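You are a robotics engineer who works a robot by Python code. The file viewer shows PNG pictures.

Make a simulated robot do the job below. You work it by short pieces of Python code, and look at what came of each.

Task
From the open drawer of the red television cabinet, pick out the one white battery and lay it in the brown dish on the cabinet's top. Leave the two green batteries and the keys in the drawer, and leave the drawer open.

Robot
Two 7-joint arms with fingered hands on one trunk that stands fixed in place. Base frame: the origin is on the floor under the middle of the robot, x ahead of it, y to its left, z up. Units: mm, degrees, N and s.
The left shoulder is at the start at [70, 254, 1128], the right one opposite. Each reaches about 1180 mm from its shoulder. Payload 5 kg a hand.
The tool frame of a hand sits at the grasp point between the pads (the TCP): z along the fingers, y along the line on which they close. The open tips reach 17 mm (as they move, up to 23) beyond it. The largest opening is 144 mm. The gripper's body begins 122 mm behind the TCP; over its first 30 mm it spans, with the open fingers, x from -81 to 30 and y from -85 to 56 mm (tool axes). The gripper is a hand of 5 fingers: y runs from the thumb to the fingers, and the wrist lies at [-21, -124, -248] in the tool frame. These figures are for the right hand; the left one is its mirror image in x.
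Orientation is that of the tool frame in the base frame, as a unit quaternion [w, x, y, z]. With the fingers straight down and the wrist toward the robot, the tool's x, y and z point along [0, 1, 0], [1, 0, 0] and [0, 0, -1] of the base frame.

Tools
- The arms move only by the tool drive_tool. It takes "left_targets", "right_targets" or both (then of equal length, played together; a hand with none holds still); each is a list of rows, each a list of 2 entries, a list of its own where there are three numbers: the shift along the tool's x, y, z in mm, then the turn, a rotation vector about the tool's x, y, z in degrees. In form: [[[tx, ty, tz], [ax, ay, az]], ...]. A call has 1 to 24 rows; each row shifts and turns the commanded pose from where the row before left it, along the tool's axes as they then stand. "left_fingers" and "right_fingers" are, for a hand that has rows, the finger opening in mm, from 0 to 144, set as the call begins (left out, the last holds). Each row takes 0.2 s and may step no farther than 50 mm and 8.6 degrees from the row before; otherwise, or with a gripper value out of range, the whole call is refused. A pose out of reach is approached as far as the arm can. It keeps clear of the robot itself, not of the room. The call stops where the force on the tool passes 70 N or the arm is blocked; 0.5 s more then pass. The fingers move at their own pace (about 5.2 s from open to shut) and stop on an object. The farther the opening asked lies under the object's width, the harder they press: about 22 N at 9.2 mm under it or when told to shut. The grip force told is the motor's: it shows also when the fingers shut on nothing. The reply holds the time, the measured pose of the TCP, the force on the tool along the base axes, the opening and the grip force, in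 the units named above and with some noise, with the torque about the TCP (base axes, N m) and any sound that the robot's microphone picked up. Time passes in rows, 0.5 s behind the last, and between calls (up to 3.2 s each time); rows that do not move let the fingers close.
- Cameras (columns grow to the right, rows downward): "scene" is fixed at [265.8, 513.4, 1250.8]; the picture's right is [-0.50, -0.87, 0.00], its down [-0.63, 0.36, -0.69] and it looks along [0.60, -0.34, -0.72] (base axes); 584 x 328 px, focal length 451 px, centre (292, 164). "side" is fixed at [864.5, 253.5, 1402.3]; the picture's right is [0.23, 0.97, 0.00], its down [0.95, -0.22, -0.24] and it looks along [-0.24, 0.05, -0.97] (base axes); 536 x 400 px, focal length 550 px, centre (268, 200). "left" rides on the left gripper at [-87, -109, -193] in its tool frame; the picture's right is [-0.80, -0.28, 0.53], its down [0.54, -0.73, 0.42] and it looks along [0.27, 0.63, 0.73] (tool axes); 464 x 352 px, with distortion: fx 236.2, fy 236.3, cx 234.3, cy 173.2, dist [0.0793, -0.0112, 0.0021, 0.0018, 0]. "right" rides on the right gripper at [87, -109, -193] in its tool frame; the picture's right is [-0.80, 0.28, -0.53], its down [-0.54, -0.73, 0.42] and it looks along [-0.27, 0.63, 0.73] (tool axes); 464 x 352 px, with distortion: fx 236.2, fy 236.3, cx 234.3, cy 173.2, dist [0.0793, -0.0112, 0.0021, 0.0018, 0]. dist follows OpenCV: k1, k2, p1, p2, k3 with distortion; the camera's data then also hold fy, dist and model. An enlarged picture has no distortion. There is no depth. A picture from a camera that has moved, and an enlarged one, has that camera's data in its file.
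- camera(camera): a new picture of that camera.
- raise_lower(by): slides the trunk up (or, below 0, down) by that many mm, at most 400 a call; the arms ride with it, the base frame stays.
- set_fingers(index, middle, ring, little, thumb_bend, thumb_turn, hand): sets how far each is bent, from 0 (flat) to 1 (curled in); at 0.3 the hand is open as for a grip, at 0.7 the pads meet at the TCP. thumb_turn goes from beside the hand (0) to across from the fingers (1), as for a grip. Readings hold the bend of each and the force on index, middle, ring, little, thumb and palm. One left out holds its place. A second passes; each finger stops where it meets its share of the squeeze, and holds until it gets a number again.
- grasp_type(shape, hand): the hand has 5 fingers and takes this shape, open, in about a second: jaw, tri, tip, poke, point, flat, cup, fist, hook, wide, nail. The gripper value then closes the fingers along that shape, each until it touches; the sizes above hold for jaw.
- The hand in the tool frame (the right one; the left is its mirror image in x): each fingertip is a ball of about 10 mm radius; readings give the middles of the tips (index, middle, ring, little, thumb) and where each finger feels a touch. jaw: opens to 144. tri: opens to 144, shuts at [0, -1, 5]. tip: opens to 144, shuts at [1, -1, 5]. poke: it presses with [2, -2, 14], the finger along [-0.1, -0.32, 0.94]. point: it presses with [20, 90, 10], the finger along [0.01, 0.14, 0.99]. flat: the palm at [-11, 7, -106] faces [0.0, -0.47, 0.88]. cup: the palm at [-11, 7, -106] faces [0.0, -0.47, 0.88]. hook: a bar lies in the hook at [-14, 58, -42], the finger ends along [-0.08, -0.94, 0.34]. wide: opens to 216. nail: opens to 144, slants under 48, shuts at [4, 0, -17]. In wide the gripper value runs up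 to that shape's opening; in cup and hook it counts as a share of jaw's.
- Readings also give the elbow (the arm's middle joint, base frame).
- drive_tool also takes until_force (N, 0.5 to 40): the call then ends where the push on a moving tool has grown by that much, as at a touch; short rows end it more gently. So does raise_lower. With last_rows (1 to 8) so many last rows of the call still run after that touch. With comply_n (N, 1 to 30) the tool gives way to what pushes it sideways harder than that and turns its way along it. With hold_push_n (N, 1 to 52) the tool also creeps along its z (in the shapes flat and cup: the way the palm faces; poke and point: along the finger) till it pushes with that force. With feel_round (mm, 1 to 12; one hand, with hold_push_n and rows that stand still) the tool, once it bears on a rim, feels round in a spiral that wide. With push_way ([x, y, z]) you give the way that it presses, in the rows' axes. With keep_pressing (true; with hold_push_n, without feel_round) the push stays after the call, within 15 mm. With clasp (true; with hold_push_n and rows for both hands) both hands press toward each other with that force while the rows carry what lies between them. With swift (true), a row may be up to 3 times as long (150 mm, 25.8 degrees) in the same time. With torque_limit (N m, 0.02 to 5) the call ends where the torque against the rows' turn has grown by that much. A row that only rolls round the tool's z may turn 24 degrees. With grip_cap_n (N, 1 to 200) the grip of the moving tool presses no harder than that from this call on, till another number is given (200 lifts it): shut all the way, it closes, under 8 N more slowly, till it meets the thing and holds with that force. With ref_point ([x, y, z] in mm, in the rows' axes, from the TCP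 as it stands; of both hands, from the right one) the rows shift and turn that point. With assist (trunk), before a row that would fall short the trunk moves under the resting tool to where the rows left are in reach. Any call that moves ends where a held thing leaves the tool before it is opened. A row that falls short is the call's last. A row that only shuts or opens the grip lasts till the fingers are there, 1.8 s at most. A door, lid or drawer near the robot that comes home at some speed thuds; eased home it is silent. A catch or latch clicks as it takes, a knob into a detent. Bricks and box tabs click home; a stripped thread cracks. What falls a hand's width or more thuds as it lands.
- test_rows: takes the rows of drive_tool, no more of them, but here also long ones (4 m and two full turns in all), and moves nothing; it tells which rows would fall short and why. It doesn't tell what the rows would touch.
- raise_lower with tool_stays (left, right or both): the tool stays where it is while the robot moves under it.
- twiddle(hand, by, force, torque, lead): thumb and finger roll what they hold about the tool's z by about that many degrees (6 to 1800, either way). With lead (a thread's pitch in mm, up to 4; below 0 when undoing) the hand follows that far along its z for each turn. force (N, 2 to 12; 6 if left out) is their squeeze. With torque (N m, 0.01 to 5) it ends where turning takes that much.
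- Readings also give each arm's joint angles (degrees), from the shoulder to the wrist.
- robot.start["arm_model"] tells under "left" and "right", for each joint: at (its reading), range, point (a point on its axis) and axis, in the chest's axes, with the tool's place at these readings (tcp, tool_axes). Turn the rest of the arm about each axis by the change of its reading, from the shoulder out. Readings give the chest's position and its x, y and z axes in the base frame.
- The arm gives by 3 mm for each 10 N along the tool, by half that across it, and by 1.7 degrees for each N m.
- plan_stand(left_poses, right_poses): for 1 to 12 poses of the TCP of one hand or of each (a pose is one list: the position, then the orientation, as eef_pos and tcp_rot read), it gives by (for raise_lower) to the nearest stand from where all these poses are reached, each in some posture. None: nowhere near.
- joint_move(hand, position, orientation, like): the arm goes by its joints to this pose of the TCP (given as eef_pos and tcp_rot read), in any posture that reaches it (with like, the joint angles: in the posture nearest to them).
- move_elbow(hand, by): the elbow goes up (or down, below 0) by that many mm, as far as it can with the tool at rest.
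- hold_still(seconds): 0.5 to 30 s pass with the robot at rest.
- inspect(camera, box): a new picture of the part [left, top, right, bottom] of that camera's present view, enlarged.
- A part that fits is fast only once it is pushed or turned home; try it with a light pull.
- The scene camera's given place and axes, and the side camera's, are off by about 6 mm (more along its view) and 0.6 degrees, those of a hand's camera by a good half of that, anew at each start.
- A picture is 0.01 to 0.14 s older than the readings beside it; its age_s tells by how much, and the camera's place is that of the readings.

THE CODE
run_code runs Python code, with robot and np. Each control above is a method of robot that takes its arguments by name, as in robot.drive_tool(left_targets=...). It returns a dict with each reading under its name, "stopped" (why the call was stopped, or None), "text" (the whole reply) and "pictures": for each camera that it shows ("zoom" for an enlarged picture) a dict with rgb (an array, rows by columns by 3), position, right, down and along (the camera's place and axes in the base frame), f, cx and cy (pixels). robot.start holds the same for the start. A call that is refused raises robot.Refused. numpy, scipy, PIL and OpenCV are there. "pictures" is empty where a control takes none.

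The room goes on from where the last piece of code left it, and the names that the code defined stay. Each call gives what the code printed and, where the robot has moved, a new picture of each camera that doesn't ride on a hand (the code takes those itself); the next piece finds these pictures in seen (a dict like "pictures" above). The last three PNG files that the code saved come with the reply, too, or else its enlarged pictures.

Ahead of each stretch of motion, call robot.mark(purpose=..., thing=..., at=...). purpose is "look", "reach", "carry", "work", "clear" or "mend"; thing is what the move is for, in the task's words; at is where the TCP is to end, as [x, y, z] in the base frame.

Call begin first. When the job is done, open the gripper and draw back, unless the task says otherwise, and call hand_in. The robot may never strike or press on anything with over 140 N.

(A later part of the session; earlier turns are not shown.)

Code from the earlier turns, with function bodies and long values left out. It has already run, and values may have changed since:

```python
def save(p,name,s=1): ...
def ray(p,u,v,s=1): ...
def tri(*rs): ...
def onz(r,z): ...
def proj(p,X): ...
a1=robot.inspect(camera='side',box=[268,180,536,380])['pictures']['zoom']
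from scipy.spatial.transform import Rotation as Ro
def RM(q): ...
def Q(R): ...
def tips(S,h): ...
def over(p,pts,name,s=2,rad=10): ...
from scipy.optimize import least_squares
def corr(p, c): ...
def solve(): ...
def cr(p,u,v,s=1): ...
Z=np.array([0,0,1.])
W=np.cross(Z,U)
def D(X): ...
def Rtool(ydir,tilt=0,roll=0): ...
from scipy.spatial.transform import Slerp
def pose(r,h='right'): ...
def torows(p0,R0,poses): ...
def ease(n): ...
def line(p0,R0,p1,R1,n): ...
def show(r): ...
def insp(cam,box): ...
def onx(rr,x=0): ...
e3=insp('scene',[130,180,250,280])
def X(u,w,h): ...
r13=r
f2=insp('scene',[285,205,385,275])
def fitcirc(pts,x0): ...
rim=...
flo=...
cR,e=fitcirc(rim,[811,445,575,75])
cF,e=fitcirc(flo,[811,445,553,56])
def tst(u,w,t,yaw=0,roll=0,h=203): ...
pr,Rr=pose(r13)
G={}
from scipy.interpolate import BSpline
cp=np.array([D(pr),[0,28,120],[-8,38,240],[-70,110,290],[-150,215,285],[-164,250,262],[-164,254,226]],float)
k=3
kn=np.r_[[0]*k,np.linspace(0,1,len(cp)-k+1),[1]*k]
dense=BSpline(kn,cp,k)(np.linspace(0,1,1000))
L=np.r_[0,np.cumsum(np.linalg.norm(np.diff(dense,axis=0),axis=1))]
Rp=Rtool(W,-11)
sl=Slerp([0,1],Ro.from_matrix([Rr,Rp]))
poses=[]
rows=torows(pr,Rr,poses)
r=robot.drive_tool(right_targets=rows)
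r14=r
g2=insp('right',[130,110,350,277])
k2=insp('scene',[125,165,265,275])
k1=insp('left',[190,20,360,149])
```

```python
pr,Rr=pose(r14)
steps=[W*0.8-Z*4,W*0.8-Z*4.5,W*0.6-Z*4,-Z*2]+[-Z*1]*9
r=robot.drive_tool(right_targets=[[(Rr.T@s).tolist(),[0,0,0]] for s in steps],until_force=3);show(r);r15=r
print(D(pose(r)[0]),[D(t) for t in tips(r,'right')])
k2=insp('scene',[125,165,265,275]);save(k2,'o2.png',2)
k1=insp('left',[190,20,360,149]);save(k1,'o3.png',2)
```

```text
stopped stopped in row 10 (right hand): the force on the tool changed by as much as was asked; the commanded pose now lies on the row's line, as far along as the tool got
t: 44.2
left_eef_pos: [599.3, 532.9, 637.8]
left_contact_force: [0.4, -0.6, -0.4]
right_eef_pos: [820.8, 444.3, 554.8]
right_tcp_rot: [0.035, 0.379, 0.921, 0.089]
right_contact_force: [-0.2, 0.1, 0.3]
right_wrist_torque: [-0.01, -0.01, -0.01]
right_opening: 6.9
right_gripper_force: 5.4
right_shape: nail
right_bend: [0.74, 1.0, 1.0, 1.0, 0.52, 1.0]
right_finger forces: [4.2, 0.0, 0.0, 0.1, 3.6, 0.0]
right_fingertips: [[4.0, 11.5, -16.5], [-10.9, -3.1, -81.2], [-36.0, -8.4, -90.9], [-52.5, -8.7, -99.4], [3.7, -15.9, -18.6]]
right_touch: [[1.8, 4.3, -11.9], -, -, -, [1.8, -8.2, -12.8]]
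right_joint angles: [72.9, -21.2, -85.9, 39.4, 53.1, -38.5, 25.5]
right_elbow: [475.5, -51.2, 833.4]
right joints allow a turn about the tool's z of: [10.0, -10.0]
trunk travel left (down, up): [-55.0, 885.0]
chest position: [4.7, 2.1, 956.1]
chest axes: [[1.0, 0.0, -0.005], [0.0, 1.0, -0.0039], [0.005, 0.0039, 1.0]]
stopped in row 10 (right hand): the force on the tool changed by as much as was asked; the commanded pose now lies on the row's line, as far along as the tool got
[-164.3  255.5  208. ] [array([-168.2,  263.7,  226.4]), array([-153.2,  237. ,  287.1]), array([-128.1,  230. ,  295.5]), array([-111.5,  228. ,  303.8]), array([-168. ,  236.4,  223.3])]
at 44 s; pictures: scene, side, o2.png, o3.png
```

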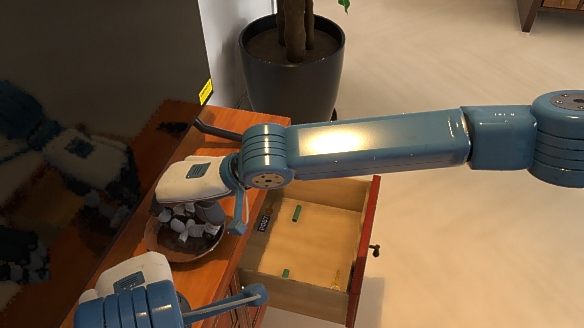

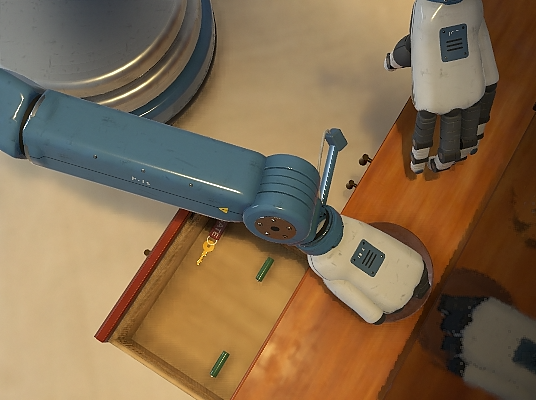

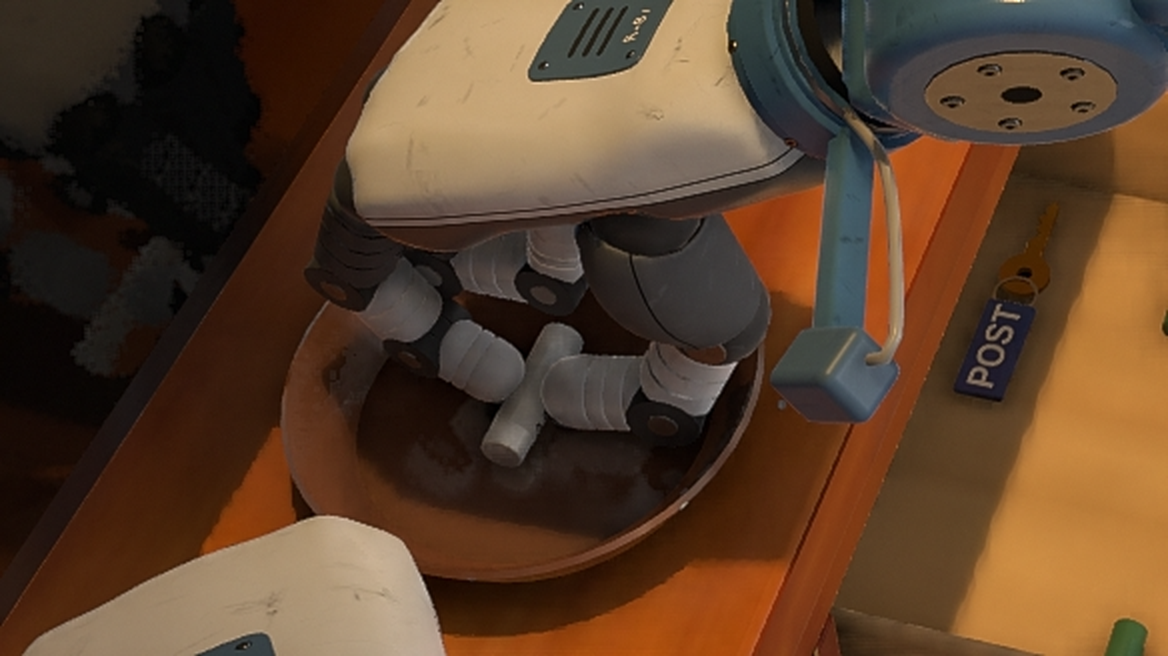

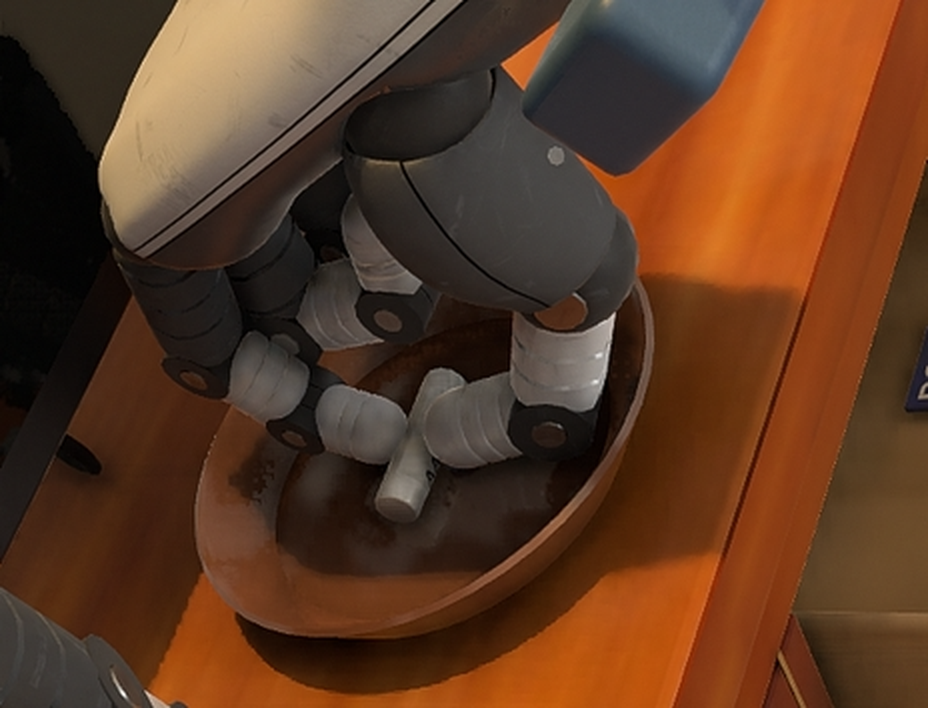

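```python
pend=X(-100,130,350)
robot.mark(purpose='clear',thing='white battery',at=pend.tolist())
r=robot.drive_tool(right_targets=[[[0,0,0],[0,0,0]]]*2,right_fingers=21);show(r);r16=r
print(D(pose(r)[0]),[D(t) for t in tips(r,'right')])
k2=insp('scene',[125,165,265,275]);save(k2,'o2.png',2)
g2=insp('right',[130,110,350,277]);save(g2,'o1.png',2)
```

```text
stopped None
t: 46.1
left_eef_pos: [599.2, 532.9, 638.1]
left_contact_force: [-1.0, 0.0, 0.7]
right_eef_pos: [820.8, 444.7, 557.2]
right_tcp_rot: [0.034, 0.378, 0.921, 0.087]
right_contact_force: [0.6, 1.0, 3.3]
right_mean force: [0.33, 0.67, 2.14]
right_wrist_torque: [-0.09, 0.09, -0.01]
right_opening: 23.1
right_gripper_force: 0.1
right_shape: nail
right_bend: [0.72, 0.93, 0.95, 0.96, 0.48, 1.0]
right_finger forces: [0.0, 0.1, 0.0, 0.0, 3.6, 0.0]
right_fingertips: [[4.0, 21.0, -16.0], [-11.9, -5.2, -68.5], [-35.8, -10.4, -78.9], [-51.9, -11.5, -88.0], [2.7, -23.5, -18.4]]
right_touch: [-, -, -, -, [2.8, -26.1, -6.7]]
right_joint angles: [73.0, -21.4, -85.7, 39.0, 53.4, -38.7, 25.0]
right_elbow: [474.5, -53.5, 837.7]
right joints allow a turn about the tool's z of: [10.0, -10.0]
trunk travel left (down, up): [-55.0, 885.0]
chest position: [4.5, 2.0, 956.2]
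chest axes: [[1.0, 0.0, -0.0048], [0.0, 1.0, -0.0038], [0.0048, 0.0038, 1.0]]
[-164.6  255.8  210.4] [array([-168.5,  273.5,  230.1]), array([-152.5,  238. ,  276.7]), array([-128.5,  231. ,  285.9]), array([-112.4,  228.2,  294.6]), array([-167.2,  229.3,  224.1])]
at 46 s; pictures: scene, side, o2.png, o1.png
```

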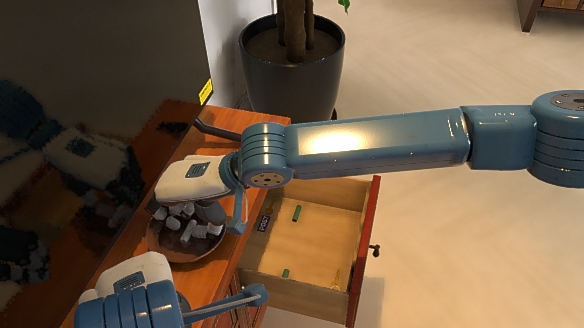

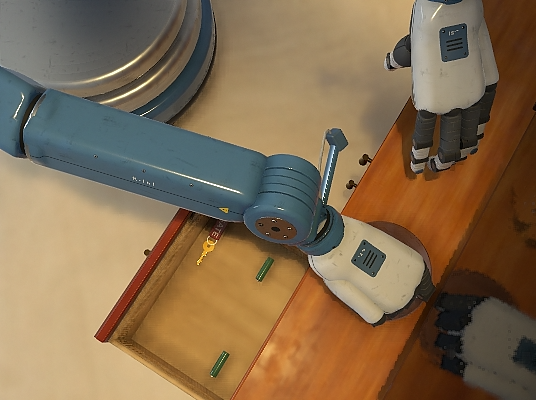

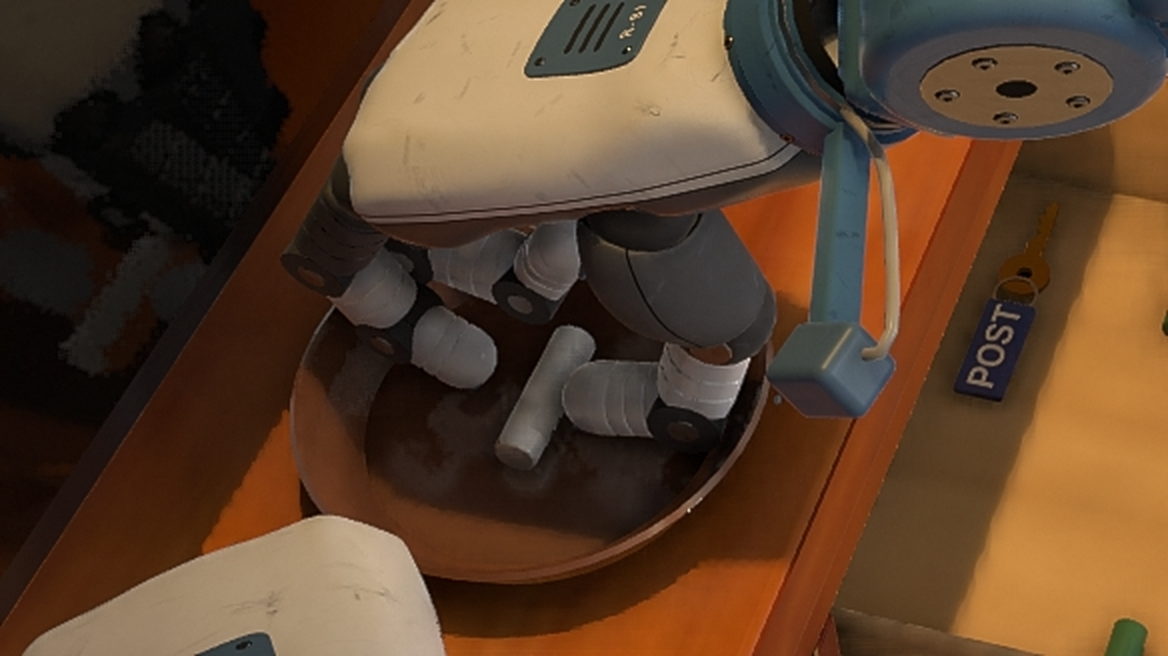

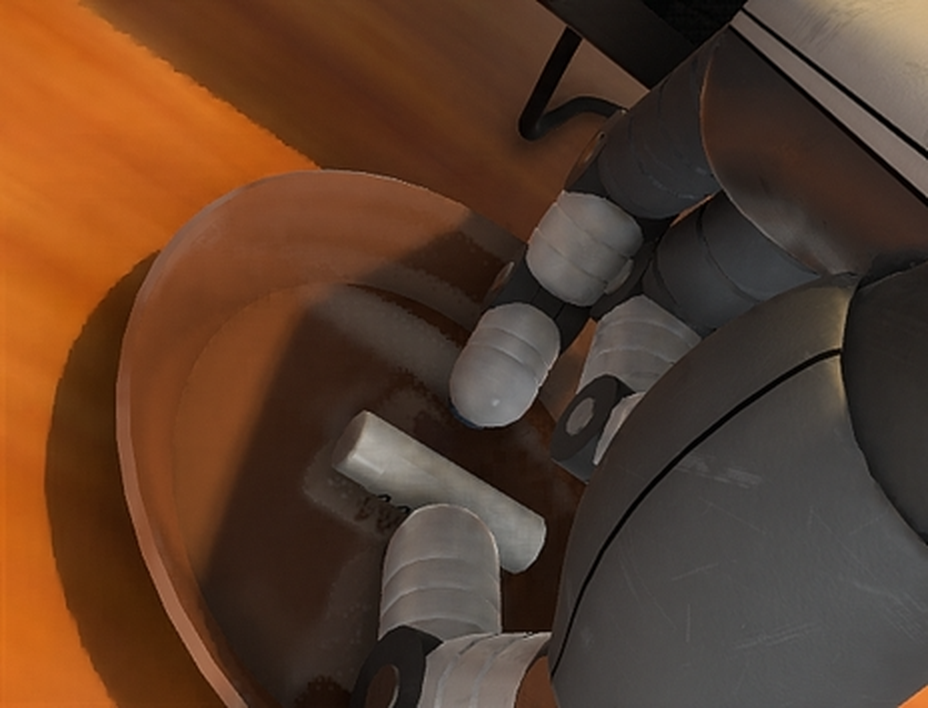

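```python
pr,Rr=pose(r16)
def bez(cp,s):
    cp=np.array(cp,float)
    while len(cp)>1: cp=cp[:-1]*(1-s)+cp[1:]*s
    return cp[0]
d0=D(pr)
poses=[(X(*bez([d0,d0+[0,-6,25],d0+[4,-26,52]],s)),Rr) for s in ease(5)]
r=robot.drive_tool(right_targets=torows(pr,Rr,poses));print(r['stopped'],D(pose(r)[0]),r['right_finger forces'])
if r['stopped'] is None:
    pr,Rr=pose(r)
    r=robot.drive_tool(right_targets=torows(pr,Rr,line(pr,Rr,pend,Rr,8)),right_fingers=70);show(r)
k2=insp('scene',[125,150,400,328]);save(k2,'o2.png',2)
k3=insp('side',[80,150,460,400]);save(k3,'o1.png',2)
k1=insp('left',[200,40,370,169]);save(k1,'o3.png',2)
```

```text
None [-160.4  230.   259.4] [0.1, 0.0, 0.0, 0.0, 0.0, 0.0]
stopped None
t: 49.8
left_eef_pos: [599.3, 532.9, 637.8]
left_contact_force: [0.1, 0.0, -0.2]
right_eef_pos: [777.7, 310.1, 698.6]
right_tcp_rot: [0.037, 0.379, 0.92, 0.089]
right_contact_force: [-0.7, -0.1, 0.4]
right_wrist_torque: [0.03, 0.02, -0.01]
right_opening: 70.9
right_gripper_force: 0.0
right_shape: nail
right_bend: [0.51, 0.93, 0.95, 0.96, 0.48, 1.0]
right_finger forces: [0.0, 0.0, 0.0, 0.0, 0.1, 0.0]
right_fingertips: [[0.4, 45.7, 4.3], [-11.9, -5.2, -68.5], [-35.8, -10.4, -78.9], [-51.9, -11.5, -88.0], [-0.1, -46.5, 3.3]]
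right_joint angles: [83.3, 2.6, -85.7, 79.9, 53.1, -52.9, 41.1]
right_elbow: [537.0, -240.5, 906.1]
right joints allow a turn about the tool's z of: [100.0, -90.0]
trunk travel left (down, up): [-55.0, 885.0]
chest position: [4.3, 2.9, 957.8]
chest axes: [[1.0, 0.0, -0.0052], [0.0, 1.0, -0.003], [0.0052, 0.003, 1.0]]
at 50 s; pictures: scene, side, o2.png, o1.png, o3.png
```

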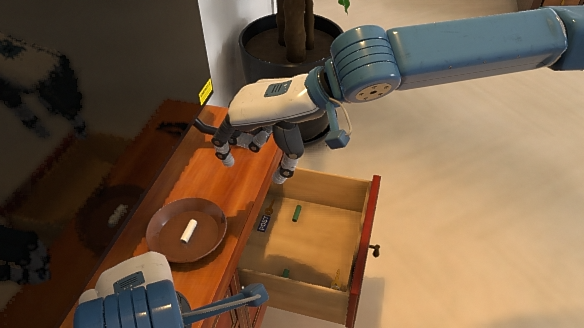

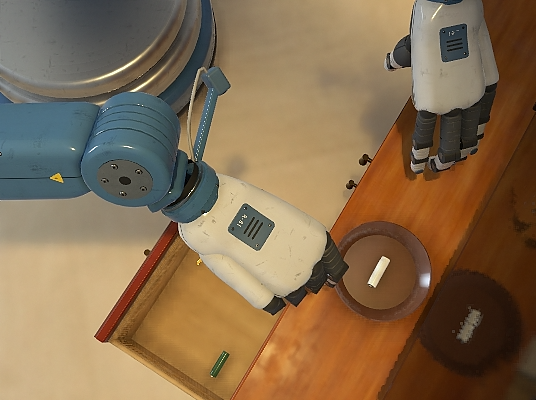

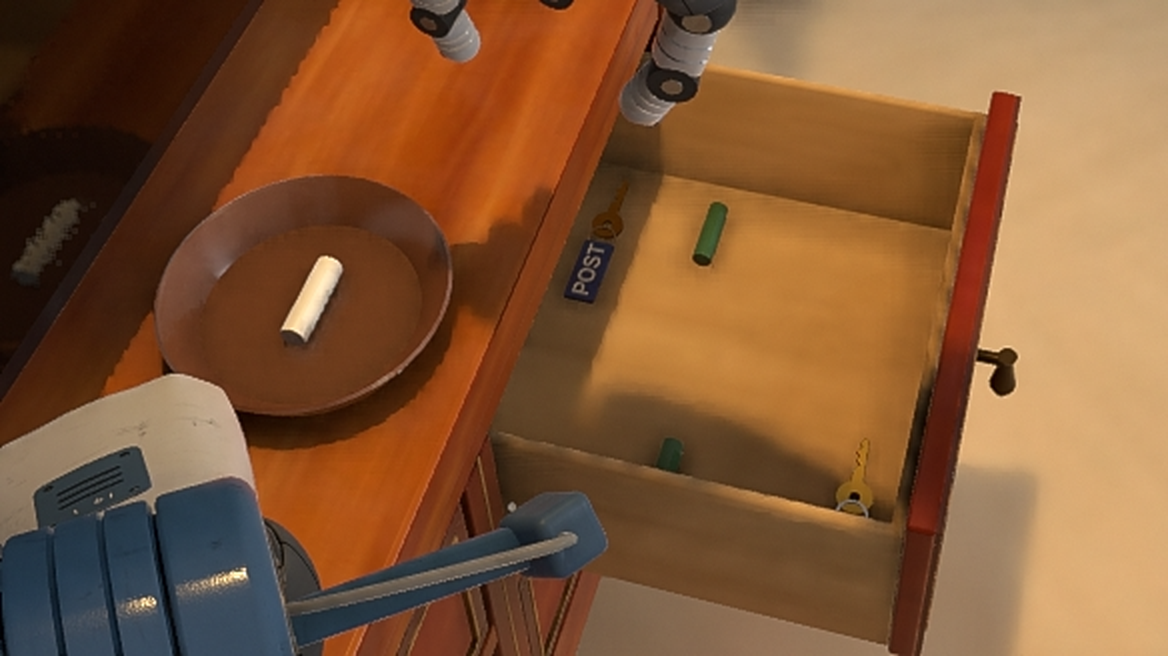

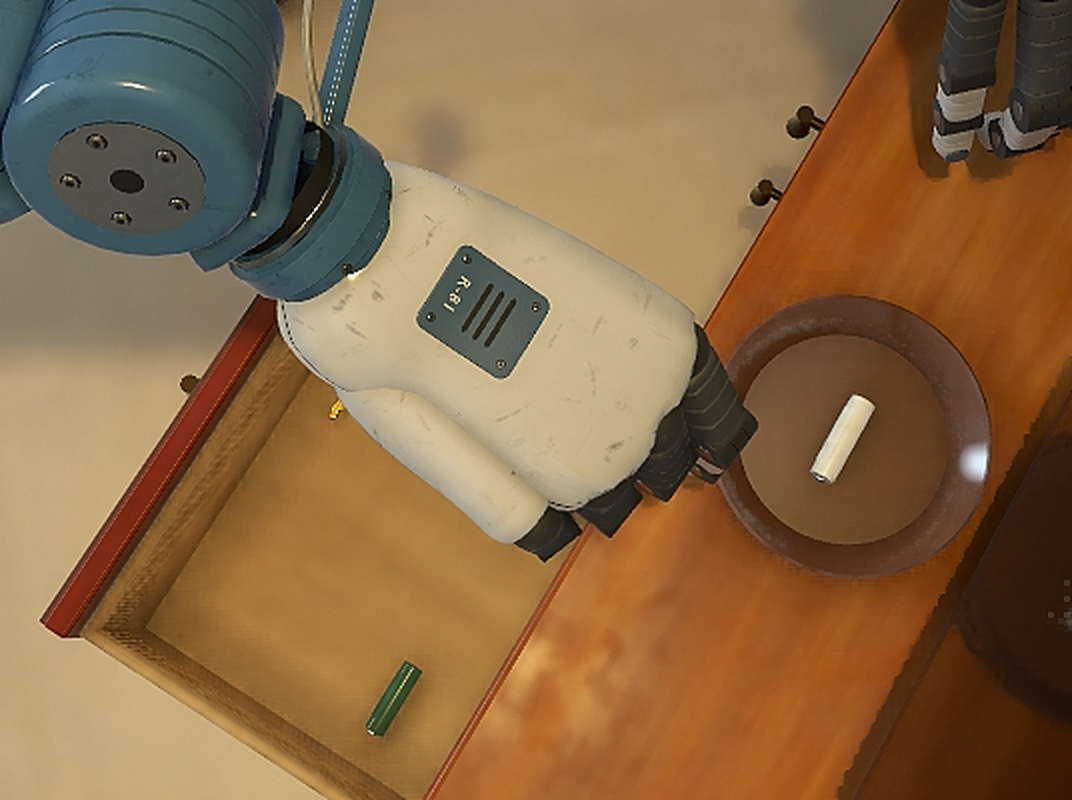

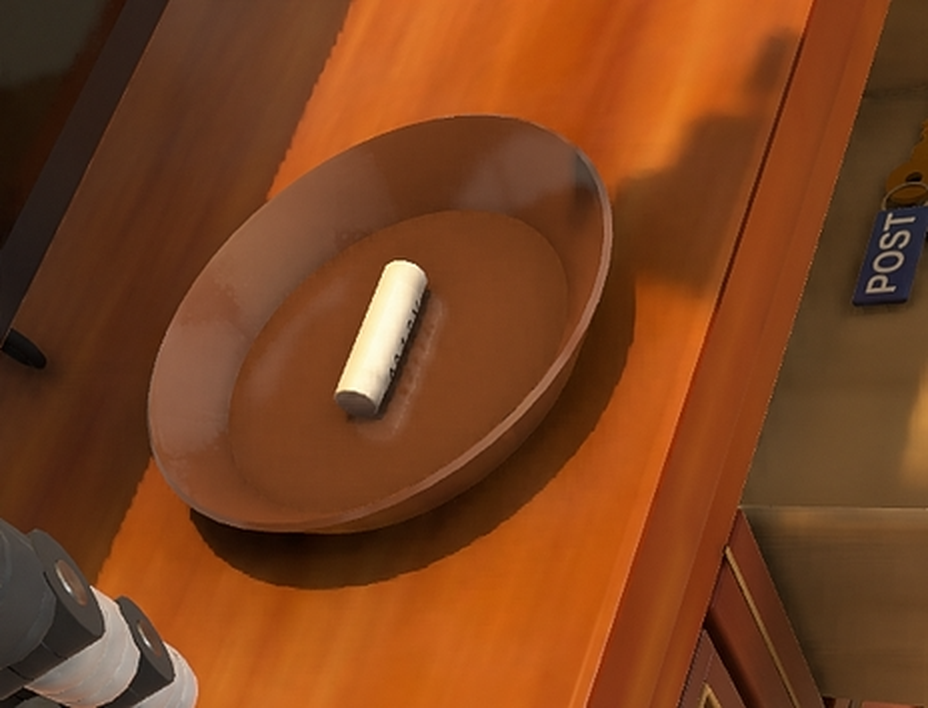

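Request:
hand_in()

```text
Handed in.
```

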